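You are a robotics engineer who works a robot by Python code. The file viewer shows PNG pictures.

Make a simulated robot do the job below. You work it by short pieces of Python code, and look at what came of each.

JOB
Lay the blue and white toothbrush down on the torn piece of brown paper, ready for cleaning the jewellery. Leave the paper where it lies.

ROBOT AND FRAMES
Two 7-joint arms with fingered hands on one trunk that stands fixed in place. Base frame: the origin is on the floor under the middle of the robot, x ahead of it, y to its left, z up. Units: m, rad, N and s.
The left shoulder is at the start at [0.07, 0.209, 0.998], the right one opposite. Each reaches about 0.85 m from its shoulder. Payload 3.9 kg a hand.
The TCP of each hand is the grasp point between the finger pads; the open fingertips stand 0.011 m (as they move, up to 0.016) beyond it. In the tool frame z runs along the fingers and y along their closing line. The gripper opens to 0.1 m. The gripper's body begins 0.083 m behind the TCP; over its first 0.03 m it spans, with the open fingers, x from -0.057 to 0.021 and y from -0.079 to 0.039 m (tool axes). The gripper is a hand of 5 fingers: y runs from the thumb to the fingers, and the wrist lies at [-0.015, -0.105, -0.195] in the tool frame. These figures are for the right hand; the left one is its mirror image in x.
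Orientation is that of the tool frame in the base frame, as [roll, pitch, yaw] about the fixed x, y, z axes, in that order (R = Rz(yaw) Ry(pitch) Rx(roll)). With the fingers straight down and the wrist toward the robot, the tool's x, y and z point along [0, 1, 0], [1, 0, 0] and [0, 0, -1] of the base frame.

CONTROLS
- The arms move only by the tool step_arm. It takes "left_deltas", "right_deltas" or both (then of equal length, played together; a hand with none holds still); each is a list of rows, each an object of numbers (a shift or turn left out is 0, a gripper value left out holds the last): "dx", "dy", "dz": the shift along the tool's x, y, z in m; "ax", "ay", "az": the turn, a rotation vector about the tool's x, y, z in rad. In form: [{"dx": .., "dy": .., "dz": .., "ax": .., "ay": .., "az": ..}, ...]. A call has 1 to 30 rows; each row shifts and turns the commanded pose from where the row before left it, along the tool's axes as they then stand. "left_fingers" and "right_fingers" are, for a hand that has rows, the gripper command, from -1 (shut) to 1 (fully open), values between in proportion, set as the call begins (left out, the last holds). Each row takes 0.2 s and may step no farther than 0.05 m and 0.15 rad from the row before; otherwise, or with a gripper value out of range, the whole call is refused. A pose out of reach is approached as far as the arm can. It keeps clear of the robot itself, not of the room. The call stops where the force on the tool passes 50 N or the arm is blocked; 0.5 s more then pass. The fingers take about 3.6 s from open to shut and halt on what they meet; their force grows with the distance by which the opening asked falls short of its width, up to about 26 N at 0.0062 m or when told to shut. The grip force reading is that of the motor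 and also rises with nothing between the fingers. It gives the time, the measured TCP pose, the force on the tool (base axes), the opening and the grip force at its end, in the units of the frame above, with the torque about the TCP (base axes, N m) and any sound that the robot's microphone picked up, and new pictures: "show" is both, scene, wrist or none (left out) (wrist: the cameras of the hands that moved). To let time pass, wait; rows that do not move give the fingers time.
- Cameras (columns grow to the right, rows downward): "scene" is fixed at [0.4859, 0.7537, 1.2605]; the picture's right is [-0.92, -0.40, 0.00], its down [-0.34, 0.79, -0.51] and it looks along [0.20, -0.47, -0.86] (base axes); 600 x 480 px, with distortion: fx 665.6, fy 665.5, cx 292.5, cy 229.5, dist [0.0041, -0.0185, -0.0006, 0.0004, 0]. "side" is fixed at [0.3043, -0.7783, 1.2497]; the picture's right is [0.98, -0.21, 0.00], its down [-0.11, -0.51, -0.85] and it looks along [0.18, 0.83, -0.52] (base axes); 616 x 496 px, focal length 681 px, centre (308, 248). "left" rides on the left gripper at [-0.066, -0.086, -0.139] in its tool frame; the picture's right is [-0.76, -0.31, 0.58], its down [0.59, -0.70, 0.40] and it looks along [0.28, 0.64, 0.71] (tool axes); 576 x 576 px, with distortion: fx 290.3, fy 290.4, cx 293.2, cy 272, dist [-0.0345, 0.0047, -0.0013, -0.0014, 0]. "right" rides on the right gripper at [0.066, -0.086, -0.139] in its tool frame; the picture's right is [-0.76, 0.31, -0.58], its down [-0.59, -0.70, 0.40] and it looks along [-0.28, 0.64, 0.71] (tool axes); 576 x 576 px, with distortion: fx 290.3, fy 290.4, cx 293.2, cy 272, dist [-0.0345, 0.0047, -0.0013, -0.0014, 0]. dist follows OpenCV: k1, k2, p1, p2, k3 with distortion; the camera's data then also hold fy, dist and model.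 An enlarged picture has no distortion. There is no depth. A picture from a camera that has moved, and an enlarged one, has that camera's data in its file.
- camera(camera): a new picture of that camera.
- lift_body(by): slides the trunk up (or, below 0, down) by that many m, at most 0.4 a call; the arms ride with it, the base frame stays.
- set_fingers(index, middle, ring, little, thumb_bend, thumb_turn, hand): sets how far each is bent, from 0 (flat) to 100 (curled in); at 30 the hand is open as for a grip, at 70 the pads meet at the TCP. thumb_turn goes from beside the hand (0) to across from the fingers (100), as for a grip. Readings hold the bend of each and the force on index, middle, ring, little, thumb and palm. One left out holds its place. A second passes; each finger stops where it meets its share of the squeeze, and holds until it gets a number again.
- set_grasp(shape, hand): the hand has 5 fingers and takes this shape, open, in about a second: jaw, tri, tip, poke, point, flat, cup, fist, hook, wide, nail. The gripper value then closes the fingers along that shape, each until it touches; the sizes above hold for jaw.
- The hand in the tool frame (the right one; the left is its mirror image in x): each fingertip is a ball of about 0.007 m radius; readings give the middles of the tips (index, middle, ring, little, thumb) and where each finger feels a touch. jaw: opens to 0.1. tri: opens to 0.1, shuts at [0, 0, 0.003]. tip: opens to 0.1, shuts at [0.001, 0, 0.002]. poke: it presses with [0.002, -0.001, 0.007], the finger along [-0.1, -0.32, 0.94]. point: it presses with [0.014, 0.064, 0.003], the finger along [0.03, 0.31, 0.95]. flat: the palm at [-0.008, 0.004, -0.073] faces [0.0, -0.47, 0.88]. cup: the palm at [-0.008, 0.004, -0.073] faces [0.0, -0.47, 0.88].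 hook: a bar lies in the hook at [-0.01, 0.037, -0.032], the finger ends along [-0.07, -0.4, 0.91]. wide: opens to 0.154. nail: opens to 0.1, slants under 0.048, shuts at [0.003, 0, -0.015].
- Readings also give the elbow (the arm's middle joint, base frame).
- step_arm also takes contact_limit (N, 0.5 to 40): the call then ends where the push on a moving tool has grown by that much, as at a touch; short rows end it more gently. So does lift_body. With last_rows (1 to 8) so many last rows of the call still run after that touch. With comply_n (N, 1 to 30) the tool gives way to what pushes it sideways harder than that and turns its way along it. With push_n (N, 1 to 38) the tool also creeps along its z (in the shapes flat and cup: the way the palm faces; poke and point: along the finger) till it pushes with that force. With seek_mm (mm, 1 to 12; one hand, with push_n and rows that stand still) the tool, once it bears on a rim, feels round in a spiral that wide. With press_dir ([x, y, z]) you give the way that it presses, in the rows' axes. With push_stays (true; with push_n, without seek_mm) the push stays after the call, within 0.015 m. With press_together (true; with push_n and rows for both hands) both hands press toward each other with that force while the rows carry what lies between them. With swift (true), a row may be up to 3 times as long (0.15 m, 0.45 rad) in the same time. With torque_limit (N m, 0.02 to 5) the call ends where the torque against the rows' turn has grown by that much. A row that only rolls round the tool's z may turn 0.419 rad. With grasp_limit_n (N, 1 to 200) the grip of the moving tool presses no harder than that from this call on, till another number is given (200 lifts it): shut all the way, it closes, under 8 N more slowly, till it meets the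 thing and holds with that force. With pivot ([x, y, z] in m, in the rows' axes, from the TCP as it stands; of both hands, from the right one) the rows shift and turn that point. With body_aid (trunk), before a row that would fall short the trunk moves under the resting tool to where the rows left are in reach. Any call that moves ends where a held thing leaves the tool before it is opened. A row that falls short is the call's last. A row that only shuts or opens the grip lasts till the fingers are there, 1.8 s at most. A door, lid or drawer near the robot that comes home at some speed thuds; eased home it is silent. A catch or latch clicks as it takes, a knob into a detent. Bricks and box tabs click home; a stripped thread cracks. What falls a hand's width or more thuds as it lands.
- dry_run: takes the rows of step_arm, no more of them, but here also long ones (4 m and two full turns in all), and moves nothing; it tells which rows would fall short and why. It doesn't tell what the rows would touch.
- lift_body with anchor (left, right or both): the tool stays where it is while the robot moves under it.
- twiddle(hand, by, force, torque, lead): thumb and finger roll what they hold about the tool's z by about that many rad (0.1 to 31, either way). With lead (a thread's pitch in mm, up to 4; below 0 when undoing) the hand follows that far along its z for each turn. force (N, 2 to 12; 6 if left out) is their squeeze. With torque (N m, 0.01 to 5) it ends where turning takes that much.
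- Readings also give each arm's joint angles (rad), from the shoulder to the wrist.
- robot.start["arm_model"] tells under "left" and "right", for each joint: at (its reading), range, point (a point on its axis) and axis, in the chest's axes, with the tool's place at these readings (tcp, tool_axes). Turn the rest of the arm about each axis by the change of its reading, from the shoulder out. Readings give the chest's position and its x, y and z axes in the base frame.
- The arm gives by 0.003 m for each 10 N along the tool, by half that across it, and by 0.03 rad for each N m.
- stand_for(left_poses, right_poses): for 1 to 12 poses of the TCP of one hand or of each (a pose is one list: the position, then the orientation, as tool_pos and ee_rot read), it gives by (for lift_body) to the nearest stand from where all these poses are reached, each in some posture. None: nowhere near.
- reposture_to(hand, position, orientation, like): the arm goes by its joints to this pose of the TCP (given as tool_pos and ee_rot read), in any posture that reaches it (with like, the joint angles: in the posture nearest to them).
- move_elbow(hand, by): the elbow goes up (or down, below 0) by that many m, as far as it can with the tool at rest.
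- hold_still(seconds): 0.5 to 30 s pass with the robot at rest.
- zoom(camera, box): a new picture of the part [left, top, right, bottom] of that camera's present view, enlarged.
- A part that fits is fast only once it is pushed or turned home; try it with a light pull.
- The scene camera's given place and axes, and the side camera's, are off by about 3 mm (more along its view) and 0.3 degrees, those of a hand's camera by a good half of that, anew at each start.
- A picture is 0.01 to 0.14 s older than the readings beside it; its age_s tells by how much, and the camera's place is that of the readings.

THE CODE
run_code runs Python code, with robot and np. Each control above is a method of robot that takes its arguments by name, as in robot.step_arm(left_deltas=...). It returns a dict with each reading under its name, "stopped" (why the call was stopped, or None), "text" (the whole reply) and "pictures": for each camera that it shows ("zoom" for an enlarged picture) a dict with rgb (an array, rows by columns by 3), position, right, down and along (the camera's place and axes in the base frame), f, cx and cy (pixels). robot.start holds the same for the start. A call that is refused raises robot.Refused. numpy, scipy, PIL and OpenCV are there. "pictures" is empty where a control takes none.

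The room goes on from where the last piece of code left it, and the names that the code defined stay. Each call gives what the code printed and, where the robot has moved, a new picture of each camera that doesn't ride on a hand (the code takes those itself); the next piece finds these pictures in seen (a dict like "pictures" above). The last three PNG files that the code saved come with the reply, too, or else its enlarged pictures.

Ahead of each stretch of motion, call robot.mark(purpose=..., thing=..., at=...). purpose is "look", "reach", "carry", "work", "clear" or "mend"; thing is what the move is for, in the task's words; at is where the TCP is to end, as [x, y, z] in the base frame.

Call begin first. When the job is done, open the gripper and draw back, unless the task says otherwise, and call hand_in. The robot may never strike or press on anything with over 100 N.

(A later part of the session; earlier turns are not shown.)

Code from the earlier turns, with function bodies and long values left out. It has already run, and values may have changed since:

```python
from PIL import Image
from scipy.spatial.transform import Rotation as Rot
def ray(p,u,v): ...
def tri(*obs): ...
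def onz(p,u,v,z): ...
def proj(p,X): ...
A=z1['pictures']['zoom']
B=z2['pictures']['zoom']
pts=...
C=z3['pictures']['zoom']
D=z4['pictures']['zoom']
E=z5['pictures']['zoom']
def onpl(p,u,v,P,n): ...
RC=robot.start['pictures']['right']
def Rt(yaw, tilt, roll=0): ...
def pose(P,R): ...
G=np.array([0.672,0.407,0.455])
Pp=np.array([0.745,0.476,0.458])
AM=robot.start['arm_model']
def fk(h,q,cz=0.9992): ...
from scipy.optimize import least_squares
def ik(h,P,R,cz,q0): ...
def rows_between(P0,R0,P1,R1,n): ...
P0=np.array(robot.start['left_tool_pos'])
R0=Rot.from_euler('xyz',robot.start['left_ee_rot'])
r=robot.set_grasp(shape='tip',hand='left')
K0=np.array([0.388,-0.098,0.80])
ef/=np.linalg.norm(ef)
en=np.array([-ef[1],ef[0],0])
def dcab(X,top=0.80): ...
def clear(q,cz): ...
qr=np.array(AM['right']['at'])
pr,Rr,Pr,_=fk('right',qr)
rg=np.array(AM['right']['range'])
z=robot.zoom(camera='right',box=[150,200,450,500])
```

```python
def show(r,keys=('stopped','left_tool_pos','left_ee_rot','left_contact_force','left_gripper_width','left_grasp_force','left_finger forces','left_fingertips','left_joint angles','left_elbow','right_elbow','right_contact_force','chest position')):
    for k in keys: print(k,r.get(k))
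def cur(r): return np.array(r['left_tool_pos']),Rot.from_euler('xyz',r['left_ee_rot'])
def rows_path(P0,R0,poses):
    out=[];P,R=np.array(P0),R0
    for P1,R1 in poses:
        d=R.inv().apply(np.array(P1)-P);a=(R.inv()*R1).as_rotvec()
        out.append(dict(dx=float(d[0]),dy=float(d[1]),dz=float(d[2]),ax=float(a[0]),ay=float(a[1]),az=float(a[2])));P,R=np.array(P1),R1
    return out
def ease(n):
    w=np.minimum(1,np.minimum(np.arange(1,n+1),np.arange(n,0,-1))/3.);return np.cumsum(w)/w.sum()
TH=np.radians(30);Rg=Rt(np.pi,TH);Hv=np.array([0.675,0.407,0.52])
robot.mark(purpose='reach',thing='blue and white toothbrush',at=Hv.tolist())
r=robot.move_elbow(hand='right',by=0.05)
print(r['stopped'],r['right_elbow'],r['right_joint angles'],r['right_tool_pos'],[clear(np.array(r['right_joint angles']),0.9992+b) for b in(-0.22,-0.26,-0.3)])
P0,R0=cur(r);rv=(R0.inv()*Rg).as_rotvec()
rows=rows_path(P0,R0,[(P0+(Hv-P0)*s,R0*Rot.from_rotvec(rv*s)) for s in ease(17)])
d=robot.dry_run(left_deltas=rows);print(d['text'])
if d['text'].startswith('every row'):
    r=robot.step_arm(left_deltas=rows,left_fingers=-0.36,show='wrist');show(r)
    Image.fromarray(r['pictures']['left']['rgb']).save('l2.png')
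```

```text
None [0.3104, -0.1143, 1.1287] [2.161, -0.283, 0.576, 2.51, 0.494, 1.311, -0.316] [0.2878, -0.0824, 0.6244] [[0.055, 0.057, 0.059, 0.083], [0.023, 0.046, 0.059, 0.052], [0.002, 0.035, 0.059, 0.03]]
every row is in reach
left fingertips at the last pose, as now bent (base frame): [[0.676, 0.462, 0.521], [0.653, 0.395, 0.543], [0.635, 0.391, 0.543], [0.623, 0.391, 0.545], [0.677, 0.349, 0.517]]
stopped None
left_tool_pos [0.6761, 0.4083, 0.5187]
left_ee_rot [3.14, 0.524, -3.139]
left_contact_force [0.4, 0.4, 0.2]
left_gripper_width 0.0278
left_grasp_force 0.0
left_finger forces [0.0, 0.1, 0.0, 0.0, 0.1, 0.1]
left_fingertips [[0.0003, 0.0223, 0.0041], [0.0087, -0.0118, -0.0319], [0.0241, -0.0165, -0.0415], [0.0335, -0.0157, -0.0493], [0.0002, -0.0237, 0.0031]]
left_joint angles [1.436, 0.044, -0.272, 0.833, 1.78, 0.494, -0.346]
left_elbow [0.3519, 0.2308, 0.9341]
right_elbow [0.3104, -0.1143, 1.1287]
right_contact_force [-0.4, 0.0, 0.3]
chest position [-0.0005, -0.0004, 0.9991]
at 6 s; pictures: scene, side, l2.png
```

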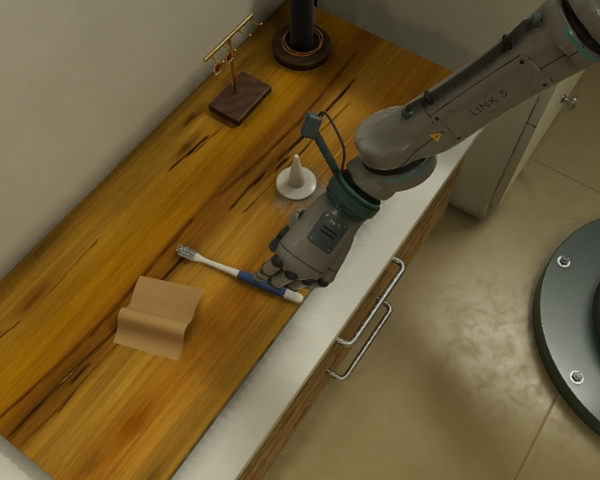

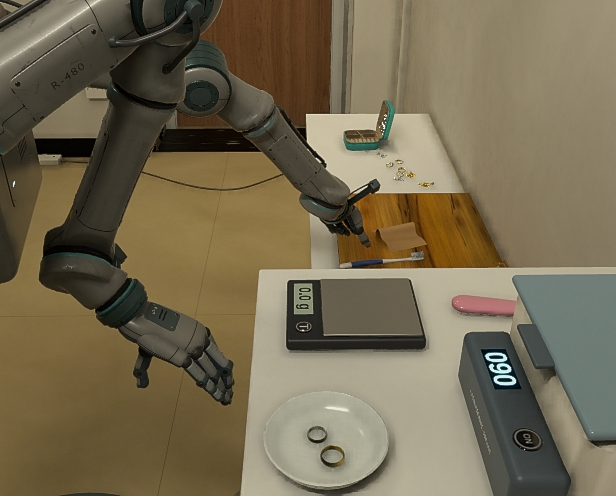

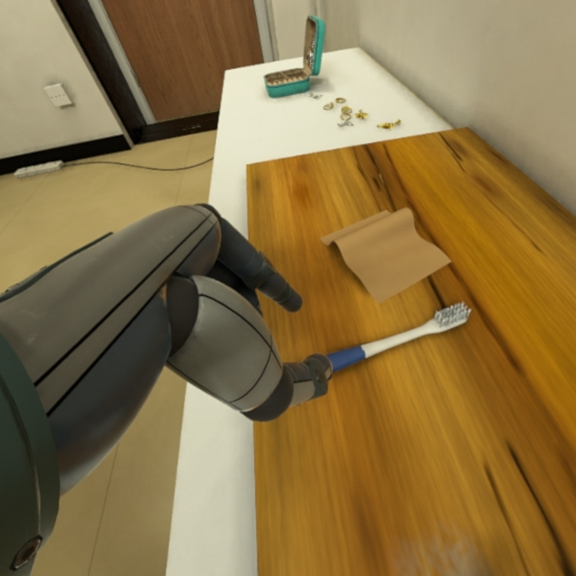

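```python
za=robot.zoom(camera='left',box=[280,260,480,420]);zb=robot.zoom(camera='left',box=[310,180,460,330]);zc=robot.zoom(camera='side',box=[320,195,430,283])
LA=za['pictures']['zoom'];LB=zb['pictures']['zoom'];SC=zc['pictures']['zoom']
print(za['text']);print({a:(b if a!='rgb' else b.shape) for a,b in LA.items()})
for k,(a,b) in pts.items():
    X=tri((A,*a),(B,*b))[0];print(k,proj(LA,X),proj(LB,X))
```

```text
2.81 times; it has an f, cx and cy of its own
{'position': array([0.6636, 0.3225, 0.6719]), 'right': array([ 0.9452, -0.304 , -0.1198]), 'down': array([-0.3074, -0.7025, -0.6419]), 'along': array([ 0.1109,  0.6435, -0.7574]), 'f': 815.0, 'cx': 36.9, 'cy': 91.3, 'age_s': 0.027, 'rgb': (576, 576, 3)}
butt [-109.9567  444.2573] [-260.6025  826.3589]
blue_butt [-20.097  410.0735] [-139.9368  780.456 ]
blue_neck [223.0572 322.8115] [186.5761 663.2787]
tip [520.9501 218.024 ] [586.5931 522.5678]
p_near_r [268.4863 185.3139] [247.5792 478.6439]
p_far_r [481.13    65.2303] [533.1218 317.393 ]
p_near_l [102.3149  -2.0879] [ 24.4406 226.9967]
ridge_near [148.1619  13.1842] [ 86.0049 247.5044]
ridge_far [360.5824 -85.6211] [371.2479 114.8265]
at 6 s; pictures: 048_zoom.png, 049_zoom.png, 050_zoom.png
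```

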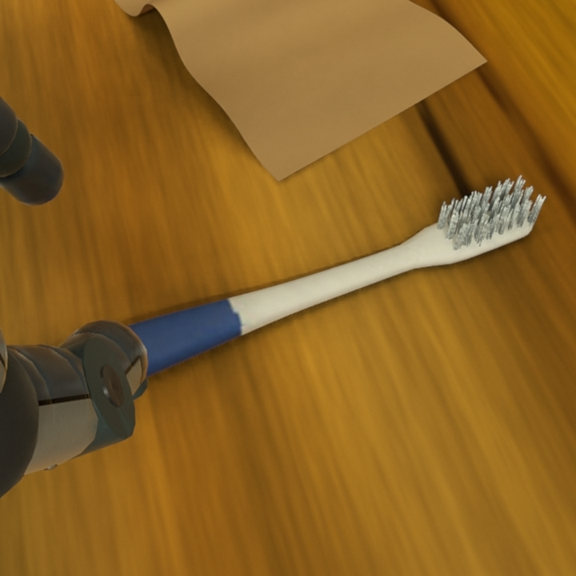

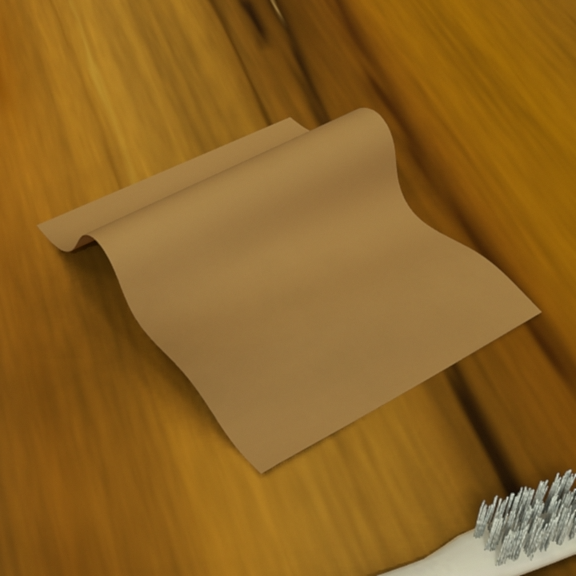

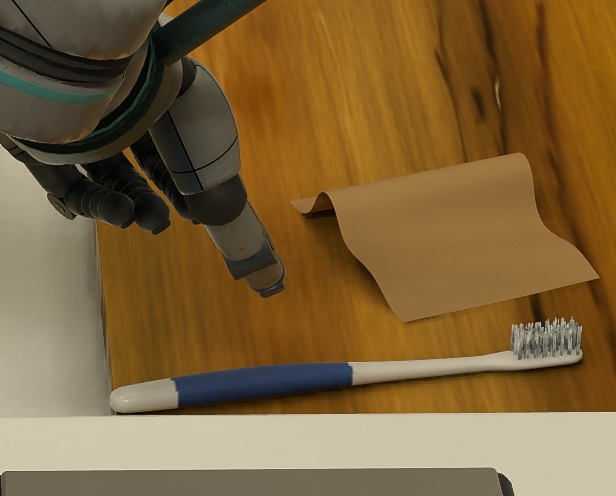

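```python
obs={'c1':[(C,517,102),(D,232,391),(LB,261.5,473.5)],'c2':[(C,201,38),(D,538,322),(LB,541,312)],'c3':[(C,389,462),(D,51,202),(LB,37,226)],'bn':[(E,168.5,172.5),(B,296.5,316.5),(LA,235,316.5)],'neck':None}
for k,o in obs.items():
    if o: print(k,tri(*o),'sc+hand',tri(o[0],o[2]))
print('c4',tri((C,64,369),(LB,290,117)))
Pc,Rc=cur(r)
for i in (0,4):
    X=Pc+Rc.apply(r['left_fingertips'][i]);print(X,proj(SC,X),proj(LA,X))
for uv in [(140,350),(235,316.5),(320,287),(390,262)]: print(onz(LA,*uv,0.4545))
for uv in [(314,227),(389,258),(453,286)]: print(onz(E,*uv,0.4545))
qr2=np.array(r['right_joint angles']);print([clear(qr2,0.9992+b) for b in(-0.23,-0.24,-0.25)])
r=robot.lift_body(by=-0.24,anchor='left');show(r);print(r['right_tool_pos'])
```

```text
c1 (array([0.7529, 0.444 , 0.4504]), [0.0024, 0.0002, 0.0022]) sc+hand (array([0.7527, 0.444 , 0.4507]), [0.0023, 0.0023])
c2 (array([0.8404, 0.4609, 0.4501]), [0.0018, 0.0006, 0.0014]) sc+hand (array([0.8397, 0.461 , 0.451 ]), [0.0015, 0.0015])
c3 (array([0.7363, 0.5467, 0.4488]), [0.002, 0.0006, 0.0023]) sc+hand (array([0.7366, 0.5466, 0.448 ]), [0.0021, 0.0021])
bn (array([0.7191, 0.4073, 0.4536]), [0.0025, 0.0002, 0.0023]) sc+hand (array([0.7191, 0.4073, 0.4534]), [0.0024, 0.0024])
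c4 (array([0.8249, 0.5579, 0.4491]), [0.0017, 0.0017])
[0.6778 0.4306 0.515 ] [238.5685 217.7156] [ 34.1722 178.7228]
[0.6776 0.3846 0.5159] [271.7093 276.7856] [103.2664 357.8513]
[0.6932 0.4076 0.4545]
[0.7213 0.4072 0.4545]
[0.7469 0.4067 0.4545]
[0.7686 0.4065 0.4545]
[0.6803 0.4073 0.4545]
[0.6617 0.4076 0.4545]
[0.6458 0.4082 0.4545]
[[0.046, 0.054, 0.059, 0.075], [0.038, 0.051, 0.059, 0.067], [0.03, 0.048, 0.059, 0.059]]
stopped None
left_tool_pos [0.6757, 0.4081, 0.519]
left_ee_rot [3.138, 0.524, -3.14]
left_contact_force [-0.1, 0.6, 0.4]
left_gripper_width 0.0278
left_grasp_force 0.1
left_finger forces [0.1, 0.0, 0.0, 0.0, 0.0, 0.1]
left_fingertips [[0.0003, 0.0223, 0.0041], [0.0087, -0.0118, -0.0319], [0.0241, -0.0165, -0.0415], [0.0335, -0.0157, -0.0493], [0.0002, -0.0237, 0.0031]]
left_joint angles [2.187, 0.023, -0.237, 1.442, 1.854, 0.527, -0.639]
left_elbow [0.3237, 0.2221, 0.9007]
right_elbow [0.3069, -0.113, 0.891]
right_contact_force [0.5, 0.1, 0.4]
chest position [0.0002, 0.0003, 0.7581]
[0.2893, -0.0818, 0.3847]
at 10 s; pictures: scene, side
```

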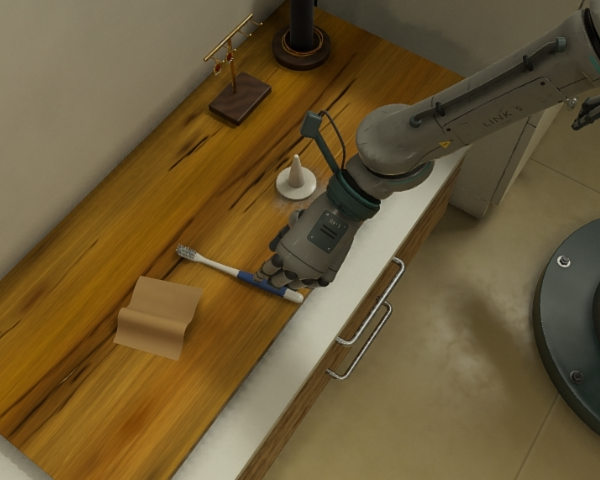

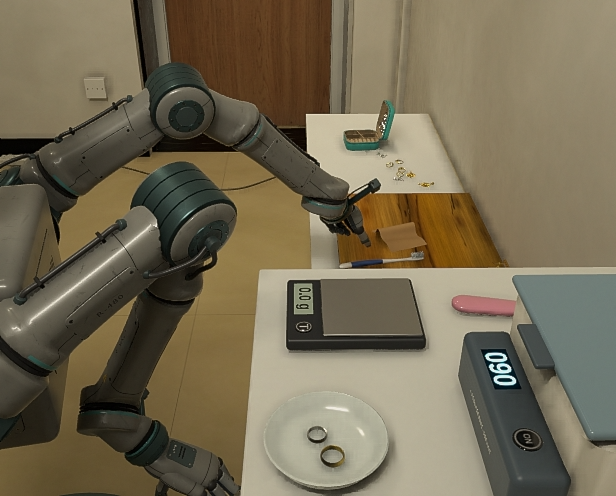

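```python
c1=np.array([0.7535,0.444,0.4495]);eu=np.array([np.cos(0.175),np.sin(0.175),0]);ev=np.array([-eu[1],eu[0],0])
TH=np.radians(34);Rg=Rt(np.pi,TH);Rp=Rt(np.pi+0.175,TH)
G=np.array([0.675,0.4078,0.4585]);Pp=c1+0.031*ev+0.002*eu;Pp[2]=0.459
P0,R0=cur(r)
d=robot.dry_run(left_deltas=rows_path(P0,R0,[(G,Rg),(G+[0,0,0.04],Rg),(Pp+[0,0,0.03],Rp),(Pp,Rp),(Pp+[0.005,0,-0.003],Rp)]));print(Pp,d['text'])
print(np.linalg.norm(Pp+Rp.apply([0.015,-0.105,-0.195])-[0.07,0.209,0.758]))
if d['text'].startswith('every row'):
    rv=(R0.inv()*Rg).as_rotvec();M=G.copy();M[2]=0.465
    poses=[(P0+(M-P0)*s,R0*Rot.from_rotvec(rv*s)) for s in np.linspace(0,1,12)[1:]]
    poses+=[(np.array([G[0],G[1],z]),Rg) for z in np.arange(0.4635,0.454,-0.0015)]
    robot.mark(purpose='reach',thing='blue and white toothbrush',at=G.tolist())
    upv=Rg.inv().apply([0,0,0.0008])
    rows=rows_path(P0,R0,poses)+[dict(dx=float(upv[0]),dy=float(upv[1]),dz=float(upv[2]))]
    r=robot.step_arm(left_deltas=rows,contact_limit=2.5,last_rows=1);show(r);print(r['text'][:400])
    za=robot.zoom(camera='left',box=[240,240,420,420]);zc=robot.zoom(camera='side',box=[330,215,410,279]);zs=robot.zoom(camera='scene',box=[210,235,320,323])
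```

```text
[0.7501 0.4749 0.459 ] every row is in reach
left fingertips at the last pose, as now bent (base frame): [[0.753, 0.497, 0.452], [0.732, 0.458, 0.477], [0.716, 0.45, 0.476], [0.704, 0.449, 0.478], [0.761, 0.45, 0.453]]
0.6133015262467139
stopped stopped in row 19 (left hand): the force on the tool changed by as much as was asked; the commanded pose now lies on the row's line, as far along as the tool got
left_tool_pos [0.6751, 0.4076, 0.4574]
left_ee_rot [-3.141, 0.592, 3.137]
left_contact_force [-0.2, -1.1, 0.4]
left_gripper_width 0.0282
left_grasp_force 0.1
left_finger forces [0.0, 0.1, 0.0, 0.1, 0.6, 0.0]
left_fingertips [[0.0003, 0.0223, 0.0041], [0.0087, -0.0118, -0.0319], [0.0241, -0.0165, -0.0415], [0.0335, -0.0157, -0.0493], [0.0002, -0.0237, 0.0031]]
left_joint angles [1.991, -0.103, -0.38, 1.415, 1.745, 0.333, -0.194]
left_elbow [0.3453, 0.1892, 0.8511]
right_elbow [0.3078, -0.1098, 0.892]
right_contact_force [-0.1, -0.5, 0.1]
chest position [0.0002, 0.0003, 0.7582]
clock: 14.2
left_tool_pos: [0.6751, 0.4076, 0.4574]
left_ee_rot: [-3.141, 0.592, 3.137]
left_contact_force: [-0.2, -1.1, 0.4]
left_wrist_torque: [0.0, 0.02, 0.02]
left_gripper_width: 0.0282
left_grasp_force: 0.1
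left_shape: tip
left_bend: [55.0, 91.0, 94.0, 96.0, 58.0, 100.0]
left_finger forces: [0.0, 0.1, 0.0, 0.1, 0.6, 0.0]
left_fingertips: [[0.0003, 0.0223, 0.0041], [0.0087, -0.0118, -0.0319],
at 14 s; pictures: scene, side, 055_zoom.png, 056_zoom.png, 057_zoom.png
```

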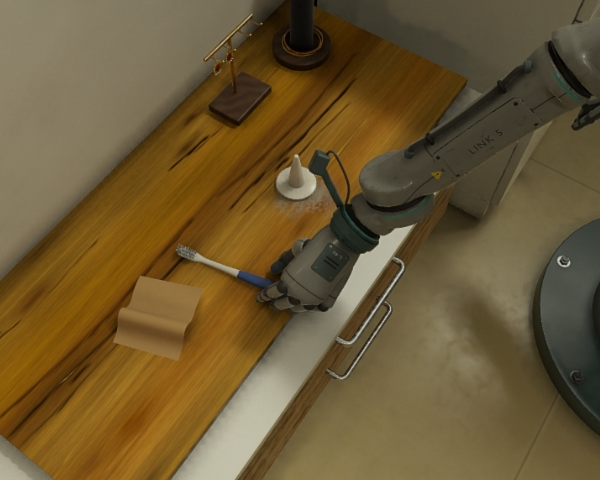

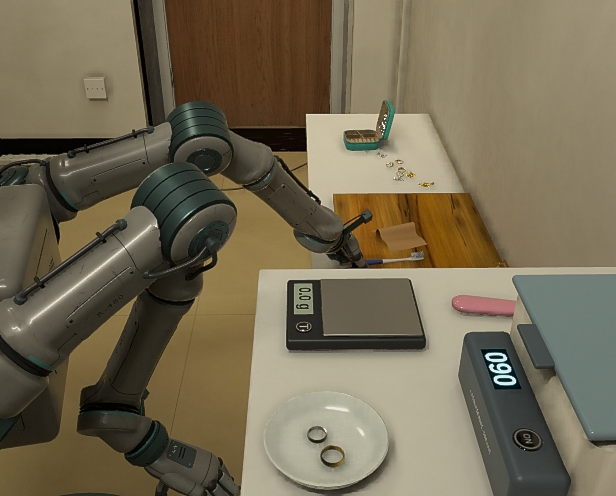

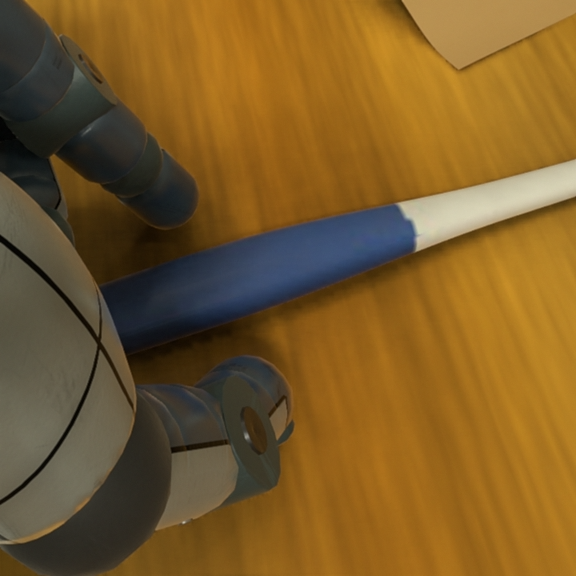

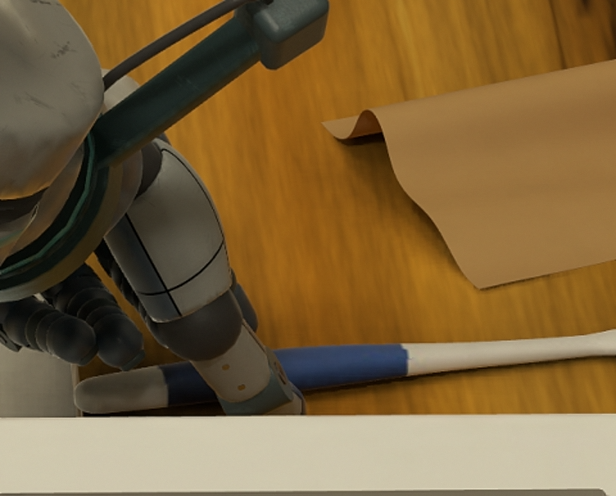

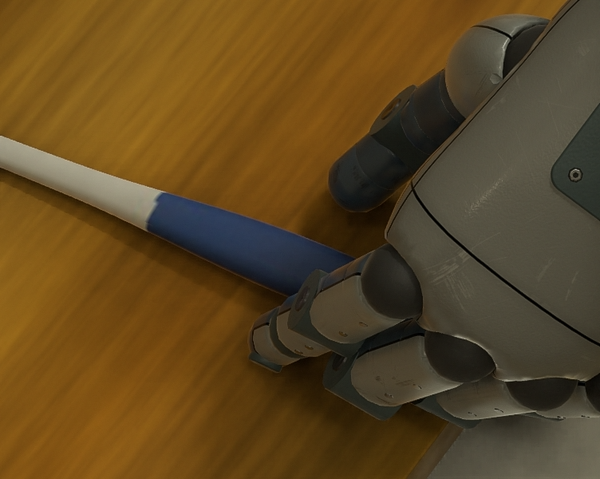

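```python
r=robot.step_arm(left_deltas=[{},{},{}],left_fingers=-1,grasp_limit_n=8);show(r);print([l for l in r['text'].split('\n') if 'touch' in l])
za=robot.zoom(camera='left',box=[240,200,560,420]);zc=robot.zoom(camera='side',box=[330,205,430,285]);zs=robot.zoom(camera='scene',box=[170,215,320,335])
```

```text
stopped None
left_tool_pos [0.6751, 0.4078, 0.4577]
left_ee_rot [3.14, 0.592, 3.138]
left_contact_force [-0.3, 0.1, 1.0]
left_gripper_width 0.0074
left_grasp_force 8.7
left_finger forces [6.3, 0.0, 0.0, 0.0, 5.7, 0.1]
left_fingertips [[-0.0011, 0.0121, 0.0027], [0.0069, -0.0161, -0.0426], [0.0238, -0.0204, -0.0513], [0.0322, -0.0172, -0.0596], [-0.001, -0.0098, 0.0013]]
left_joint angles [1.991, -0.105, -0.38, 1.415, 1.745, 0.335, -0.194]
left_elbow [0.3453, 0.1892, 0.8511]
right_elbow [0.3078, -0.1098, 0.892]
right_contact_force [0.3, -0.2, -0.1]
chest position [0.0001, 0.0002, 0.7583]
['left_touch: [[0.0, 0.0076, 0.0049], -, -, -, [0.0002, -0.0047, 0.0046]]']
at 16 s; pictures: scene, side, 060_zoom.png, 061_zoom.png, 062_zoom.png
```

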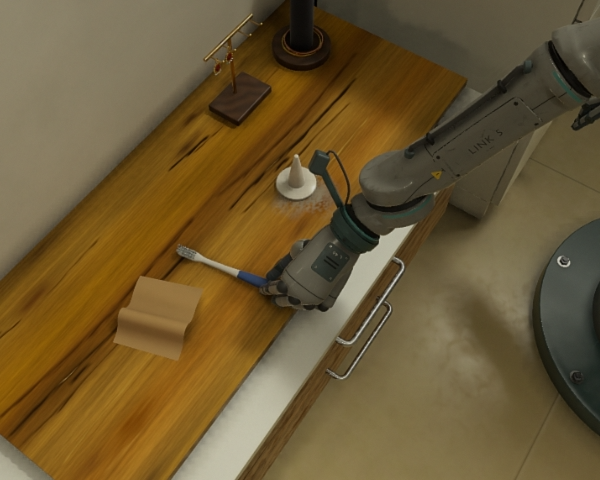

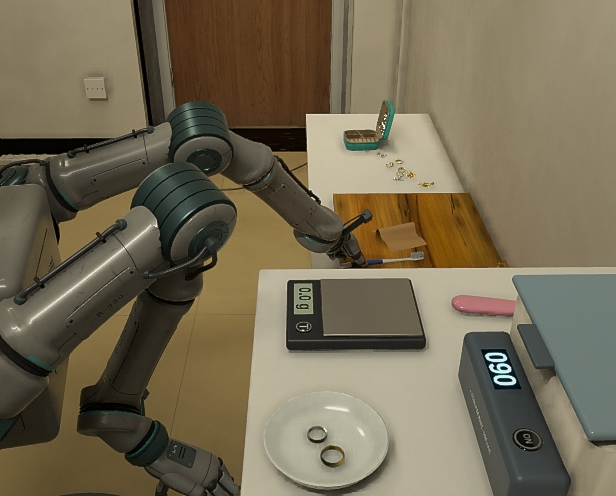

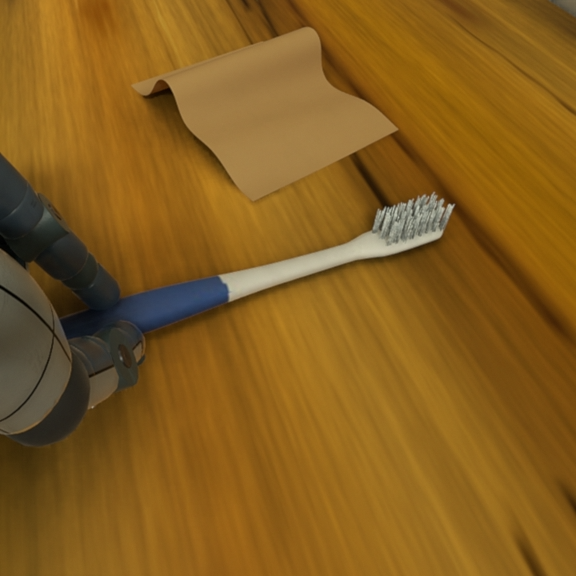

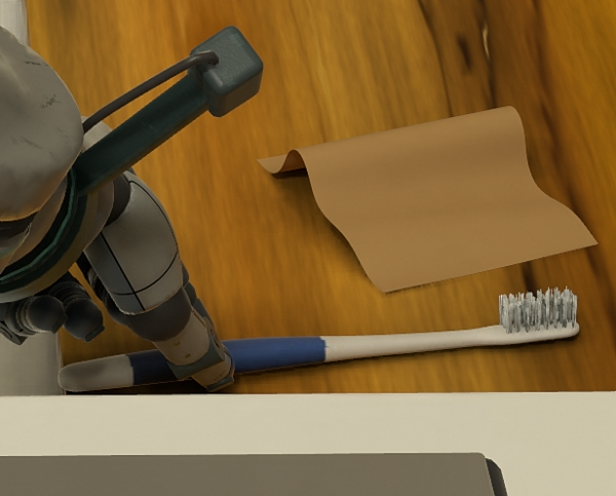

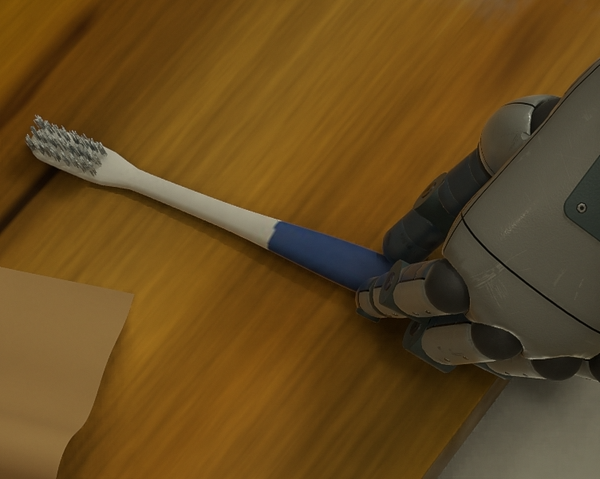

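```python
robot.mark(purpose='carry',thing='blue and white toothbrush',at=Pp.tolist())
P0,R0=cur(r);Pgr,Rgr=P0,R0;LG=za['pictures']['zoom']
r=robot.step_arm(left_deltas=rows_path(P0,R0,[(P0+[0,0,h],R0) for h in (0.002,0.005,0.009,0.014)]));show(r);print([l for l in r['text'].split('\n') if 'touch' in l])
za=robot.zoom(camera='left',box=[240,200,560,420]);zc=robot.zoom(camera='side',box=[330,205,430,285]);zs=robot.zoom(camera='scene',box=[170,215,320,335])
```

```text
stopped stopped in row 4 (left hand): the held thing left the tool; the commanded pose is now the measured one
left_tool_pos [0.6744, 0.4078, 0.4707]
left_ee_rot [-3.141, 0.592, 3.139]
left_contact_force [-0.5, -0.1, 0.5]
left_gripper_width 0.0
left_grasp_force 3.1
left_finger forces [0.1, 0.0, 0.0, 0.0, 0.0, 0.0]
left_fingertips [[-0.0033, 0.0053, 0.0017], [0.0086, -0.014, -0.039], [0.0239, -0.0184, -0.0451], [0.031, -0.0168, -0.0539], [-0.0024, -0.0056, 0.0029]]
left_joint angles [2.032, -0.093, -0.365, 1.436, 1.752, 0.347, -0.234]
left_elbow [0.3389, 0.1911, 0.8616]
right_elbow [0.3078, -0.1098, 0.892]
right_contact_force [-0.7, 0.9, 0.2]
chest position [0.0002, 0.0003, 0.7583]
[]
at 18 s; pictures: scene, side, 065_zoom.png, 066_zoom.png, 067_zoom.png
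```

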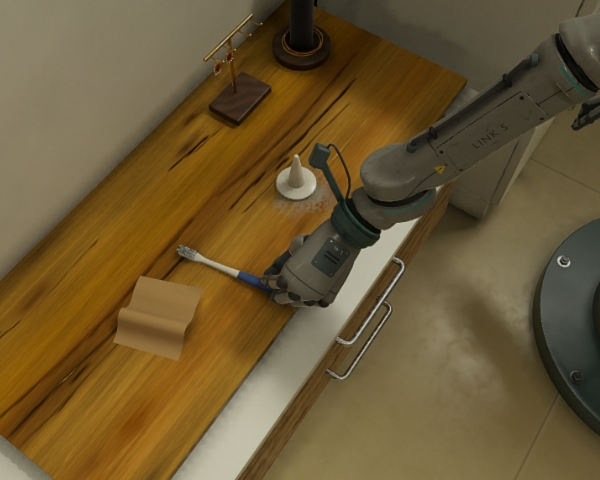

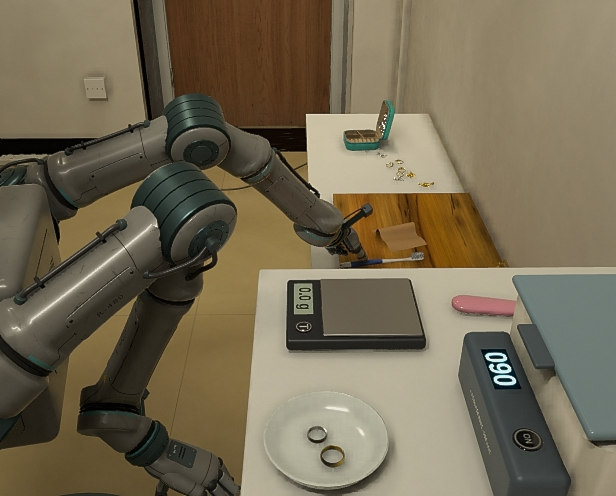

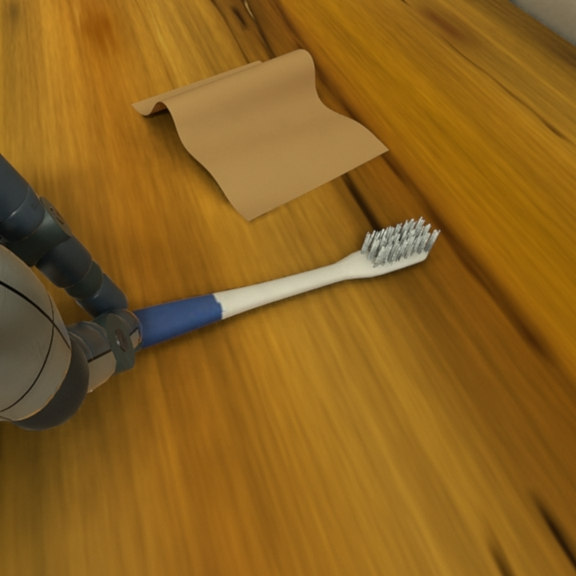

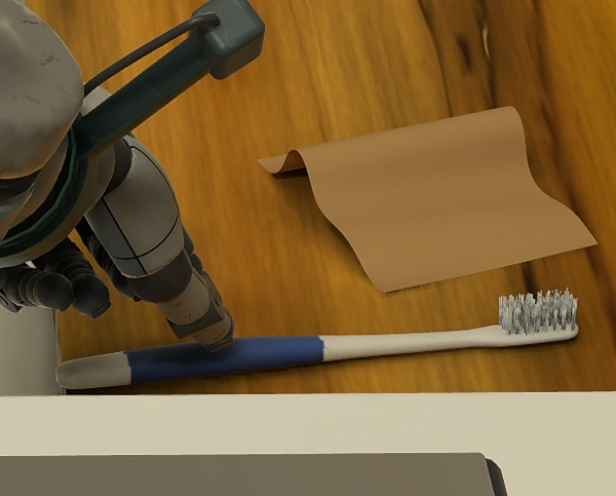

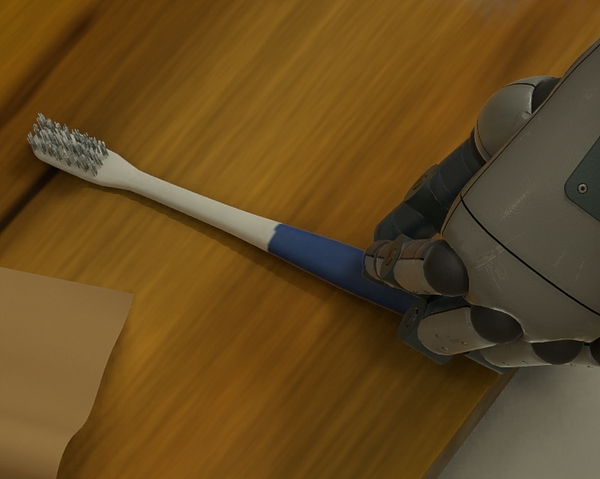

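```python
robot.mark(purpose='mend',thing='blue and white toothbrush',at=[0.683,0.408,0.447])
r=robot.set_grasp(shape='nail',hand='left');print(r['stopped'],r['left_fingertips'])
P0,R0=cur(r);Rg=Rt(np.pi,np.radians(25));M=np.array([0.681,0.408,0.466]);rv=(R0.inv()*Rg).as_rotvec()
r=robot.step_arm(left_deltas=rows_path(P0,R0,[(P0+(M-P0)*s,R0*Rot.from_rotvec(rv*s)) for s in ease(10)]),left_fingers=-0.46,grasp_limit_n=200);show(r);print(r['left_bend'])
za=robot.zoom(camera='left',box=[220,220,420,420]);zc=robot.zoom(camera='side',box=[320,215,400,279]);zs=robot.zoom(camera='scene',box=[220,230,340,326])
```

```text
None [[-0.0005, 0.0553, -0.0013], [0.0094, -0.0133, -0.0363], [0.0239, -0.0169, -0.0428], [0.034, -0.017, -0.051], [0.0001, -0.056, 0.0043]]
stopped None
left_tool_pos [0.6823, 0.4087, 0.466]
left_ee_rot [-3.141, 0.434, 3.137]
left_contact_force [-0.1, -0.3, -0.1]
left_gripper_width 0.0263
left_grasp_force 0.1
left_finger forces [0.1, 0.0, 0.1, 0.1, 0.1, 0.1]
left_fingertips [[-0.0028, 0.0208, -0.0141], [0.0095, -0.0115, -0.0328], [0.0235, -0.017, -0.0404], [0.0333, -0.0157, -0.0494], [-0.0024, -0.0221, -0.0155]]
left_joint angles [2.028, 0.086, -0.176, 1.272, 1.885, 0.616, -0.794]
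left_elbow [0.3416, 0.2376, 0.8596]
right_elbow [0.3078, -0.1098, 0.892]
right_contact_force [-0.6, -0.5, 0.1]
chest position [0.0002, 0.0004, 0.7583]
[71.0, 91.0, 94.0, 96.0, 48.0, 100.0]
at 21 s; pictures: scene, side, 071_zoom.png, 072_zoom.png, 073_zoom.png
```

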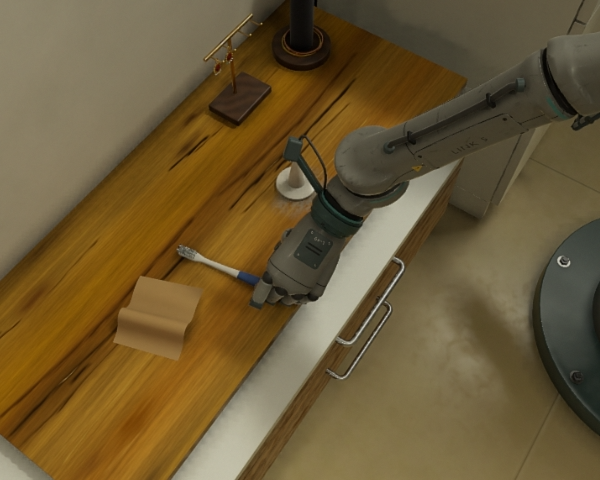

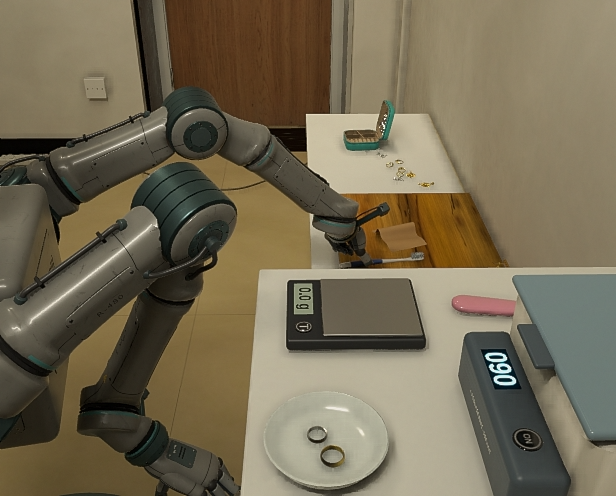

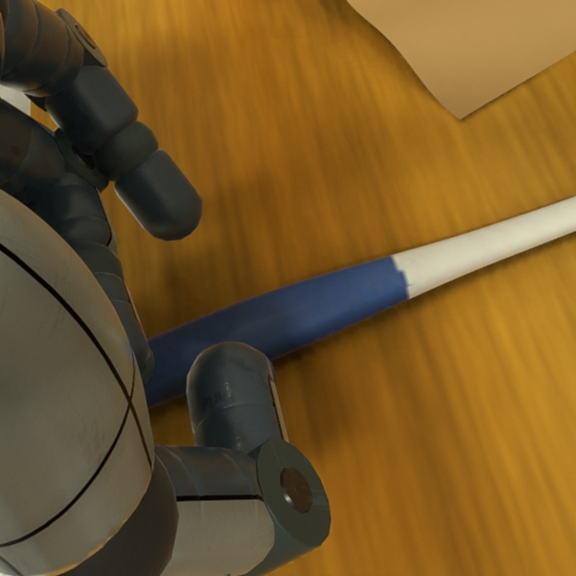

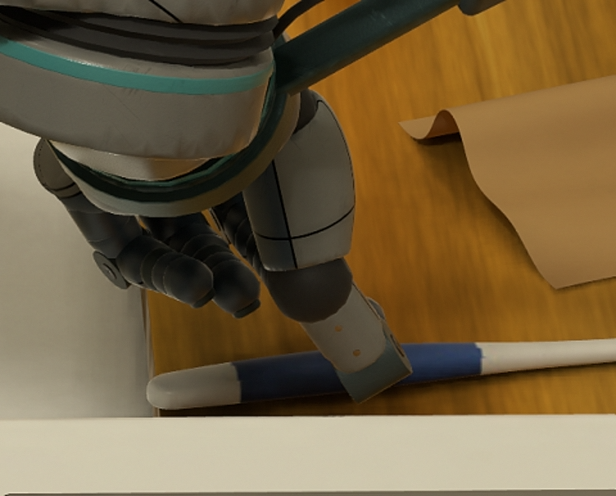

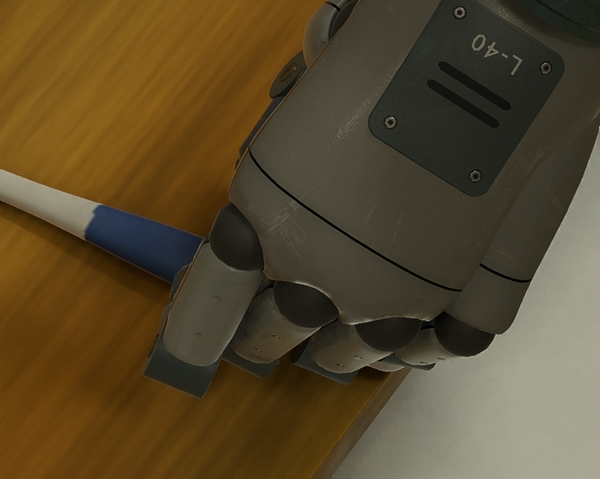

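```python
LA=za['pictures']['zoom'];ZS=zs['pictures']['zoom']
print([onz(LA,*uv,0.453) for uv in [(400,277.5),(290,320),(560,220)]],[onz(ZS,*uv,0.453) for uv in [(91,222),(150,246)]])
P0,R0=cur(r);Rg=Rt(np.pi,np.radians(21.5));tipm=(np.array(r['left_fingertips'][0])+np.array(r['left_fingertips'][4]))/2
G=np.array([0.680,0.4077,0.4552])-Rg.apply(tipm);print(G)
rv=(R0.inv()*Rg).as_rotvec();M=G+[0,0,0.006]
poses=[(P0+(M-P0)*s,R0*Rot.from_rotvec(rv*s)) for s in np.linspace(0,1,6)[1:]]
poses+=[(G+[0,0,h],Rg) for h in np.arange(0.0045,-0.005,-0.0015)]
r=robot.step_arm(left_deltas=rows_path(P0,R0,poses),contact_limit=2.5);show(r);print([l for l in r['text'].split('\n') if 'touch' in l])
za=robot.zoom(camera='left',box=[220,220,420,420]);zc=robot.zoom(camera='side',box=[320,215,400,279]);zs=robot.zoom(camera='scene',box=[220,230,340,326])
```

```text
[array([0.7207, 0.4072, 0.453 ]), array([0.6946, 0.4077, 0.453 ]), array([0.7584, 0.4054, 0.453 ])] [array([0.7161, 0.4081, 0.453 ]), array([0.6983, 0.4083, 0.453 ])]
[0.683  0.4083 0.4405]
stopped stopped in row 12 (left hand): the force on the tool changed by as much as was asked; the commanded pose now lies on the row's line, as far along as the tool got
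left_tool_pos [0.683, 0.4079, 0.4394]
left_ee_rot [3.139, 0.378, -3.136]
left_contact_force [0.1, 0.9, 1.0]
left_gripper_width 0.0266
left_grasp_force 0.0
left_finger forces [0.8, 0.0, 0.1, 0.1, 0.1, 0.0]
left_fingertips [[-0.0028, 0.0208, -0.0141], [0.0095, -0.0115, -0.0328], [0.0235, -0.017, -0.0404], [0.0333, -0.0157, -0.0494], [-0.0024, -0.0221, -0.0155]]
left_joint angles [1.943, 0.11, -0.134, 1.173, 1.899, 0.691, -0.887]
left_elbow [0.3482, 0.2442, 0.8351]
right_elbow [0.3078, -0.1098, 0.892]
right_contact_force [0.0, -0.6, -0.5]
chest position [0.0001, 0.0003, 0.7582]
['left_touch: [[0.0024, 0.0189, -0.0073], -, -, -, -]']
at 24 s; pictures: scene, side, 076_zoom.png, 077_zoom.png, 078_zoom.png
```

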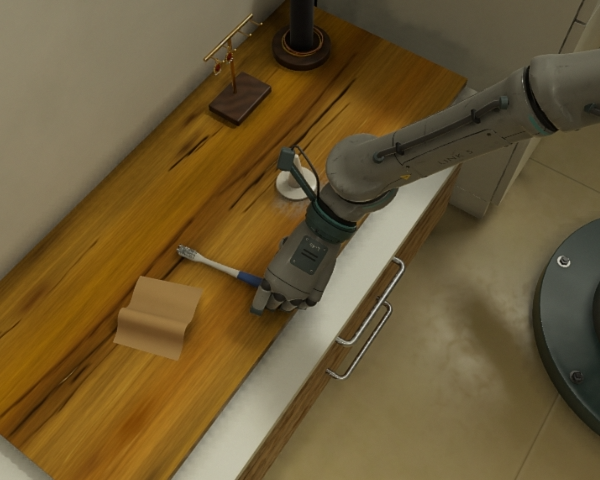

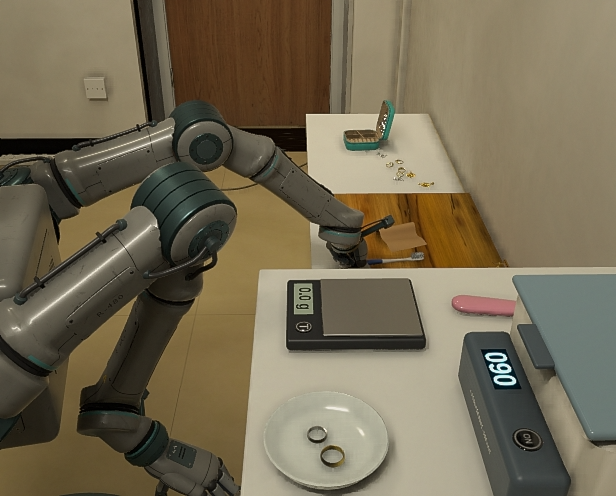

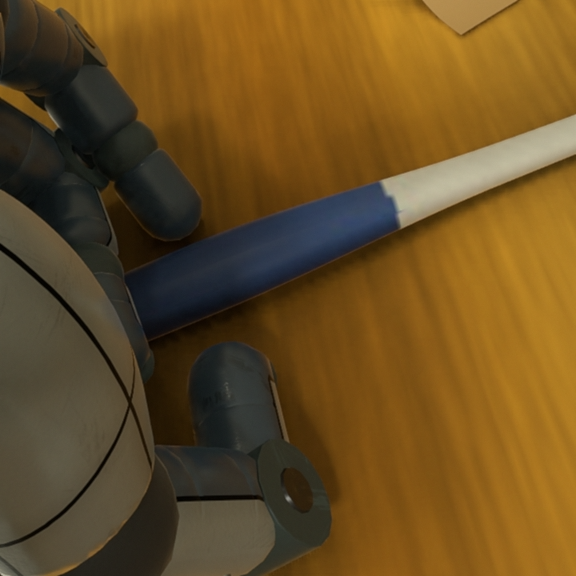

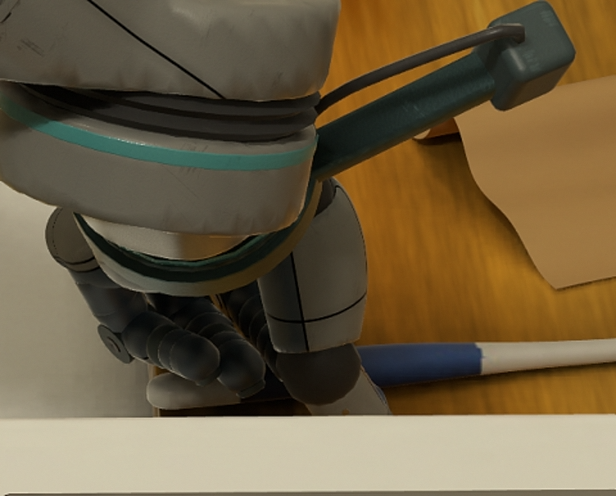

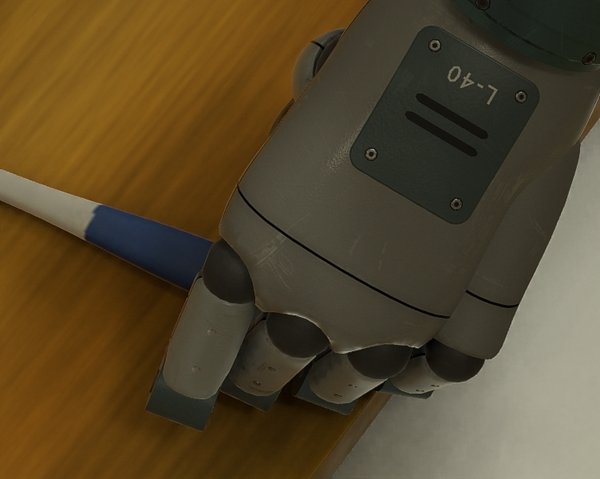

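```python
P0,R0=cur(r);dn=R0.inv().apply([0,0,-1.]).tolist()
r=robot.step_arm(left_deltas=[{},{},{},{}],left_fingers=-1,grasp_limit_n=5,push_n=3,press_dir=dn);show(r);print(r['text'][:1200])
za=robot.zoom(camera='left',box=[220,180,560,420]);zc=robot.zoom(camera='side',box=[330,205,430,285]);zb=robot.zoom(camera='left',box=[250,270,350,370])
```

```text
stopped None
left_tool_pos [0.6835, 0.4072, 0.4382]
left_ee_rot [3.138, 0.38, -3.137]
left_contact_force [-1.4, -1.0, 4.8]
left_gripper_width 0.0082
left_grasp_force 5.0
left_finger forces [6.9, 0.0, 0.1, 0.0, 8.4, 0.0]
left_fingertips [[-0.0034, 0.0108, -0.0153], [0.0076, -0.0162, -0.0453], [0.0226, -0.0189, -0.0524], [0.0319, -0.0181, -0.0605], [-0.0038, -0.0122, -0.0147]]
left_joint angles [1.937, 0.11, -0.133, 1.169, 1.897, 0.693, -0.887]
left_elbow [0.3484, 0.2433, 0.833]
right_elbow [0.3078, -0.1098, 0.892]
right_contact_force [-0.8, 0.1, 0.8]
chest position [-0.0002, 0.0, 0.7583]
clock: 27.3
left_tool_pos: [0.6835, 0.4072, 0.4382]
left_ee_rot: [3.138, 0.38, -3.137]
left_contact_force: [-1.4, -1.0, 4.8]
left_mean force: [-0.33, -0.28, 3.12]
left_wrist_torque: [0.03, -0.04, 0.01]
left_gripper_width: 0.0082
left_grasp_force: 5.0
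left_shape: nail
left_bend: [76.0, 100.0, 100.0, 100.0, 47.0, 100.0]
left_finger forces: [6.9, 0.0, 0.1, 0.0, 8.4, 0.0]
left_fingertips: [[-0.0034, 0.0108, -0.0153], [0.0076, -0.0162, -0.0453], [0.0226, -0.0189, -0.0524], [0.0319, -0.0181, -0.0605], [-0.0038, -0.0122, -0.0147]]
left_touch: [[-0.0037, 0.0067, -0.0148], -, -, -, [-0.0022, -0.0081, -0.0117]]
left_joint angles: [1.937, 0.11, -0.133, 1.169, 1.897, 0.693, -0.887]
left_elbow: [0.3484, 0.2433, 0.833]
right_tool_pos: [0.2891, -0.0819, 0.3844]
right_ee_rot: [3.139, 0.0, 1.286]
right_contact_force: [-0.8, 0.1, 0.8]
right_mean force: [0.14, 0.1, -0.09]
right_wrist_torque: [-0.01, 0.01, 0.02]
right_gripper_width: 0.1001
right_grasp_force: 0.1
right_shape: jaw
right_bend: [30.0, 30.0, 30.0, 30.0, 30.0, 98.0]
right_finger forces: [0.0, 0.0, 0.0, 0.1, 0.0, 0.0]
right_fingertips: [[0.0066, 0.0548, 0.0004], [-0.011, 0.0571, 0.0036], [-0.0278, 0.0571, 0.0], [-0.0432, 0.0533, -0.0217], [-
at 27 s; pictures: scene, side, 081_zoom.png, 082_zoom.png, 083_zoom.png
```

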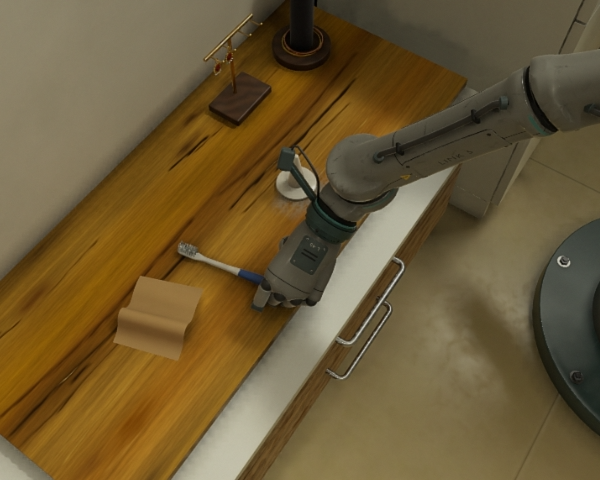

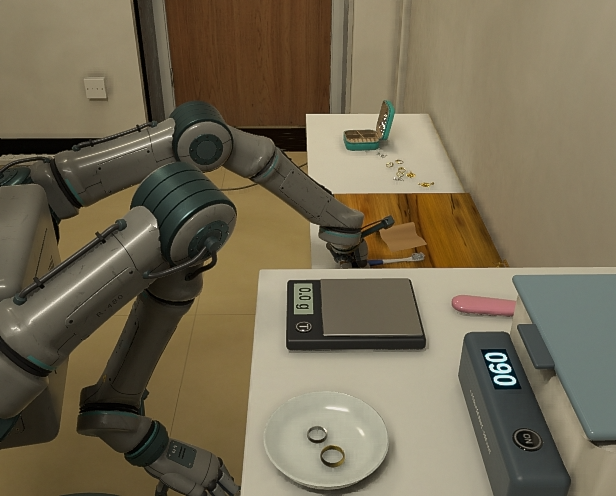

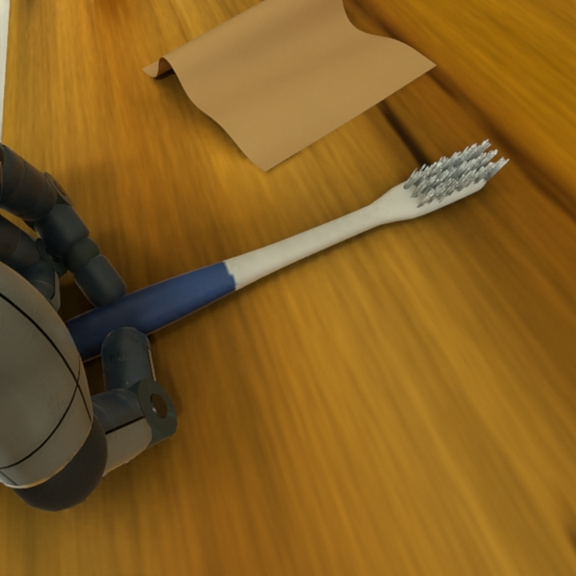

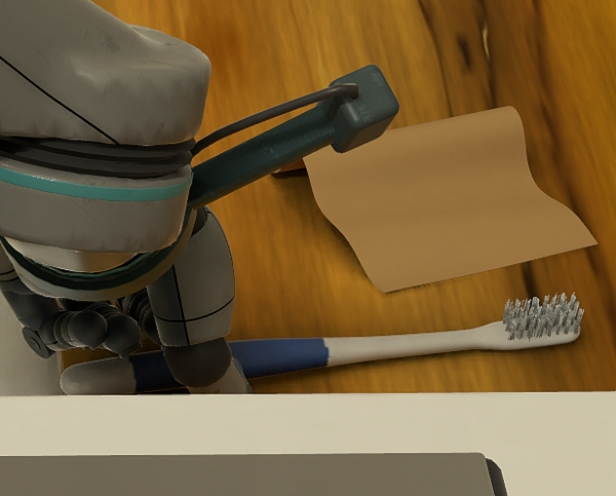

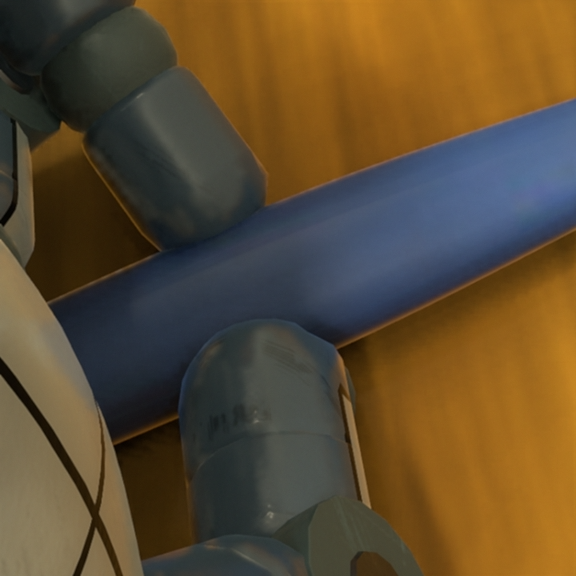

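```python
robot.mark(purpose='carry',thing='blue and white toothbrush',at=[0.75,0.474,0.445])
P0,R0=cur(r);Pgr,Rgr=P0,R0
r=robot.step_arm(left_deltas=rows_path(P0,R0,[(P0+[0,0,h],R0) for h in (0.003,0.009,0.016,0.022)]));show(r);print([l for l in r['text'].split('\n') if 'touch' in l])
za=robot.zoom(camera='left',box=[220,180,560,420]);zc=robot.zoom(camera='side',box=[330,205,430,285]);zs=robot.zoom(camera='scene',box=[160,215,310,335])
```

```text
stopped None
left_tool_pos [0.6815, 0.4064, 0.4592]
left_ee_rot [3.139, 0.38, -3.138]
left_contact_force [0.3, 0.3, 0.1]
left_gripper_width 0.009
left_grasp_force 2.8
left_finger forces [2.3, 0.0, 0.0, 0.0, 2.6, 0.0]
left_fingertips [[-0.0043, 0.0102, -0.015], [0.0082, -0.0149, -0.0403], [0.0233, -0.019, -0.0496], [0.0325, -0.0165, -0.0568], [-0.0022, -0.0136, -0.0147]]
left_joint angles [1.997, 0.115, -0.126, 1.21, 1.892, 0.71, -0.911]
left_elbow [0.3426, 0.2444, 0.8474]
right_elbow [0.3078, -0.1098, 0.892]
right_contact_force [0.8, 0.7, -1.5]
chest position [0.0001, 0.0003, 0.7583]
['left_touch: [[-0.0033, 0.0045, -0.0135], -, -, -, [-0.0028, -0.0089, -0.0093]]']
at 28 s; pictures: scene, side, 086_zoom.png, 087_zoom.png, 088_zoom.png
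```

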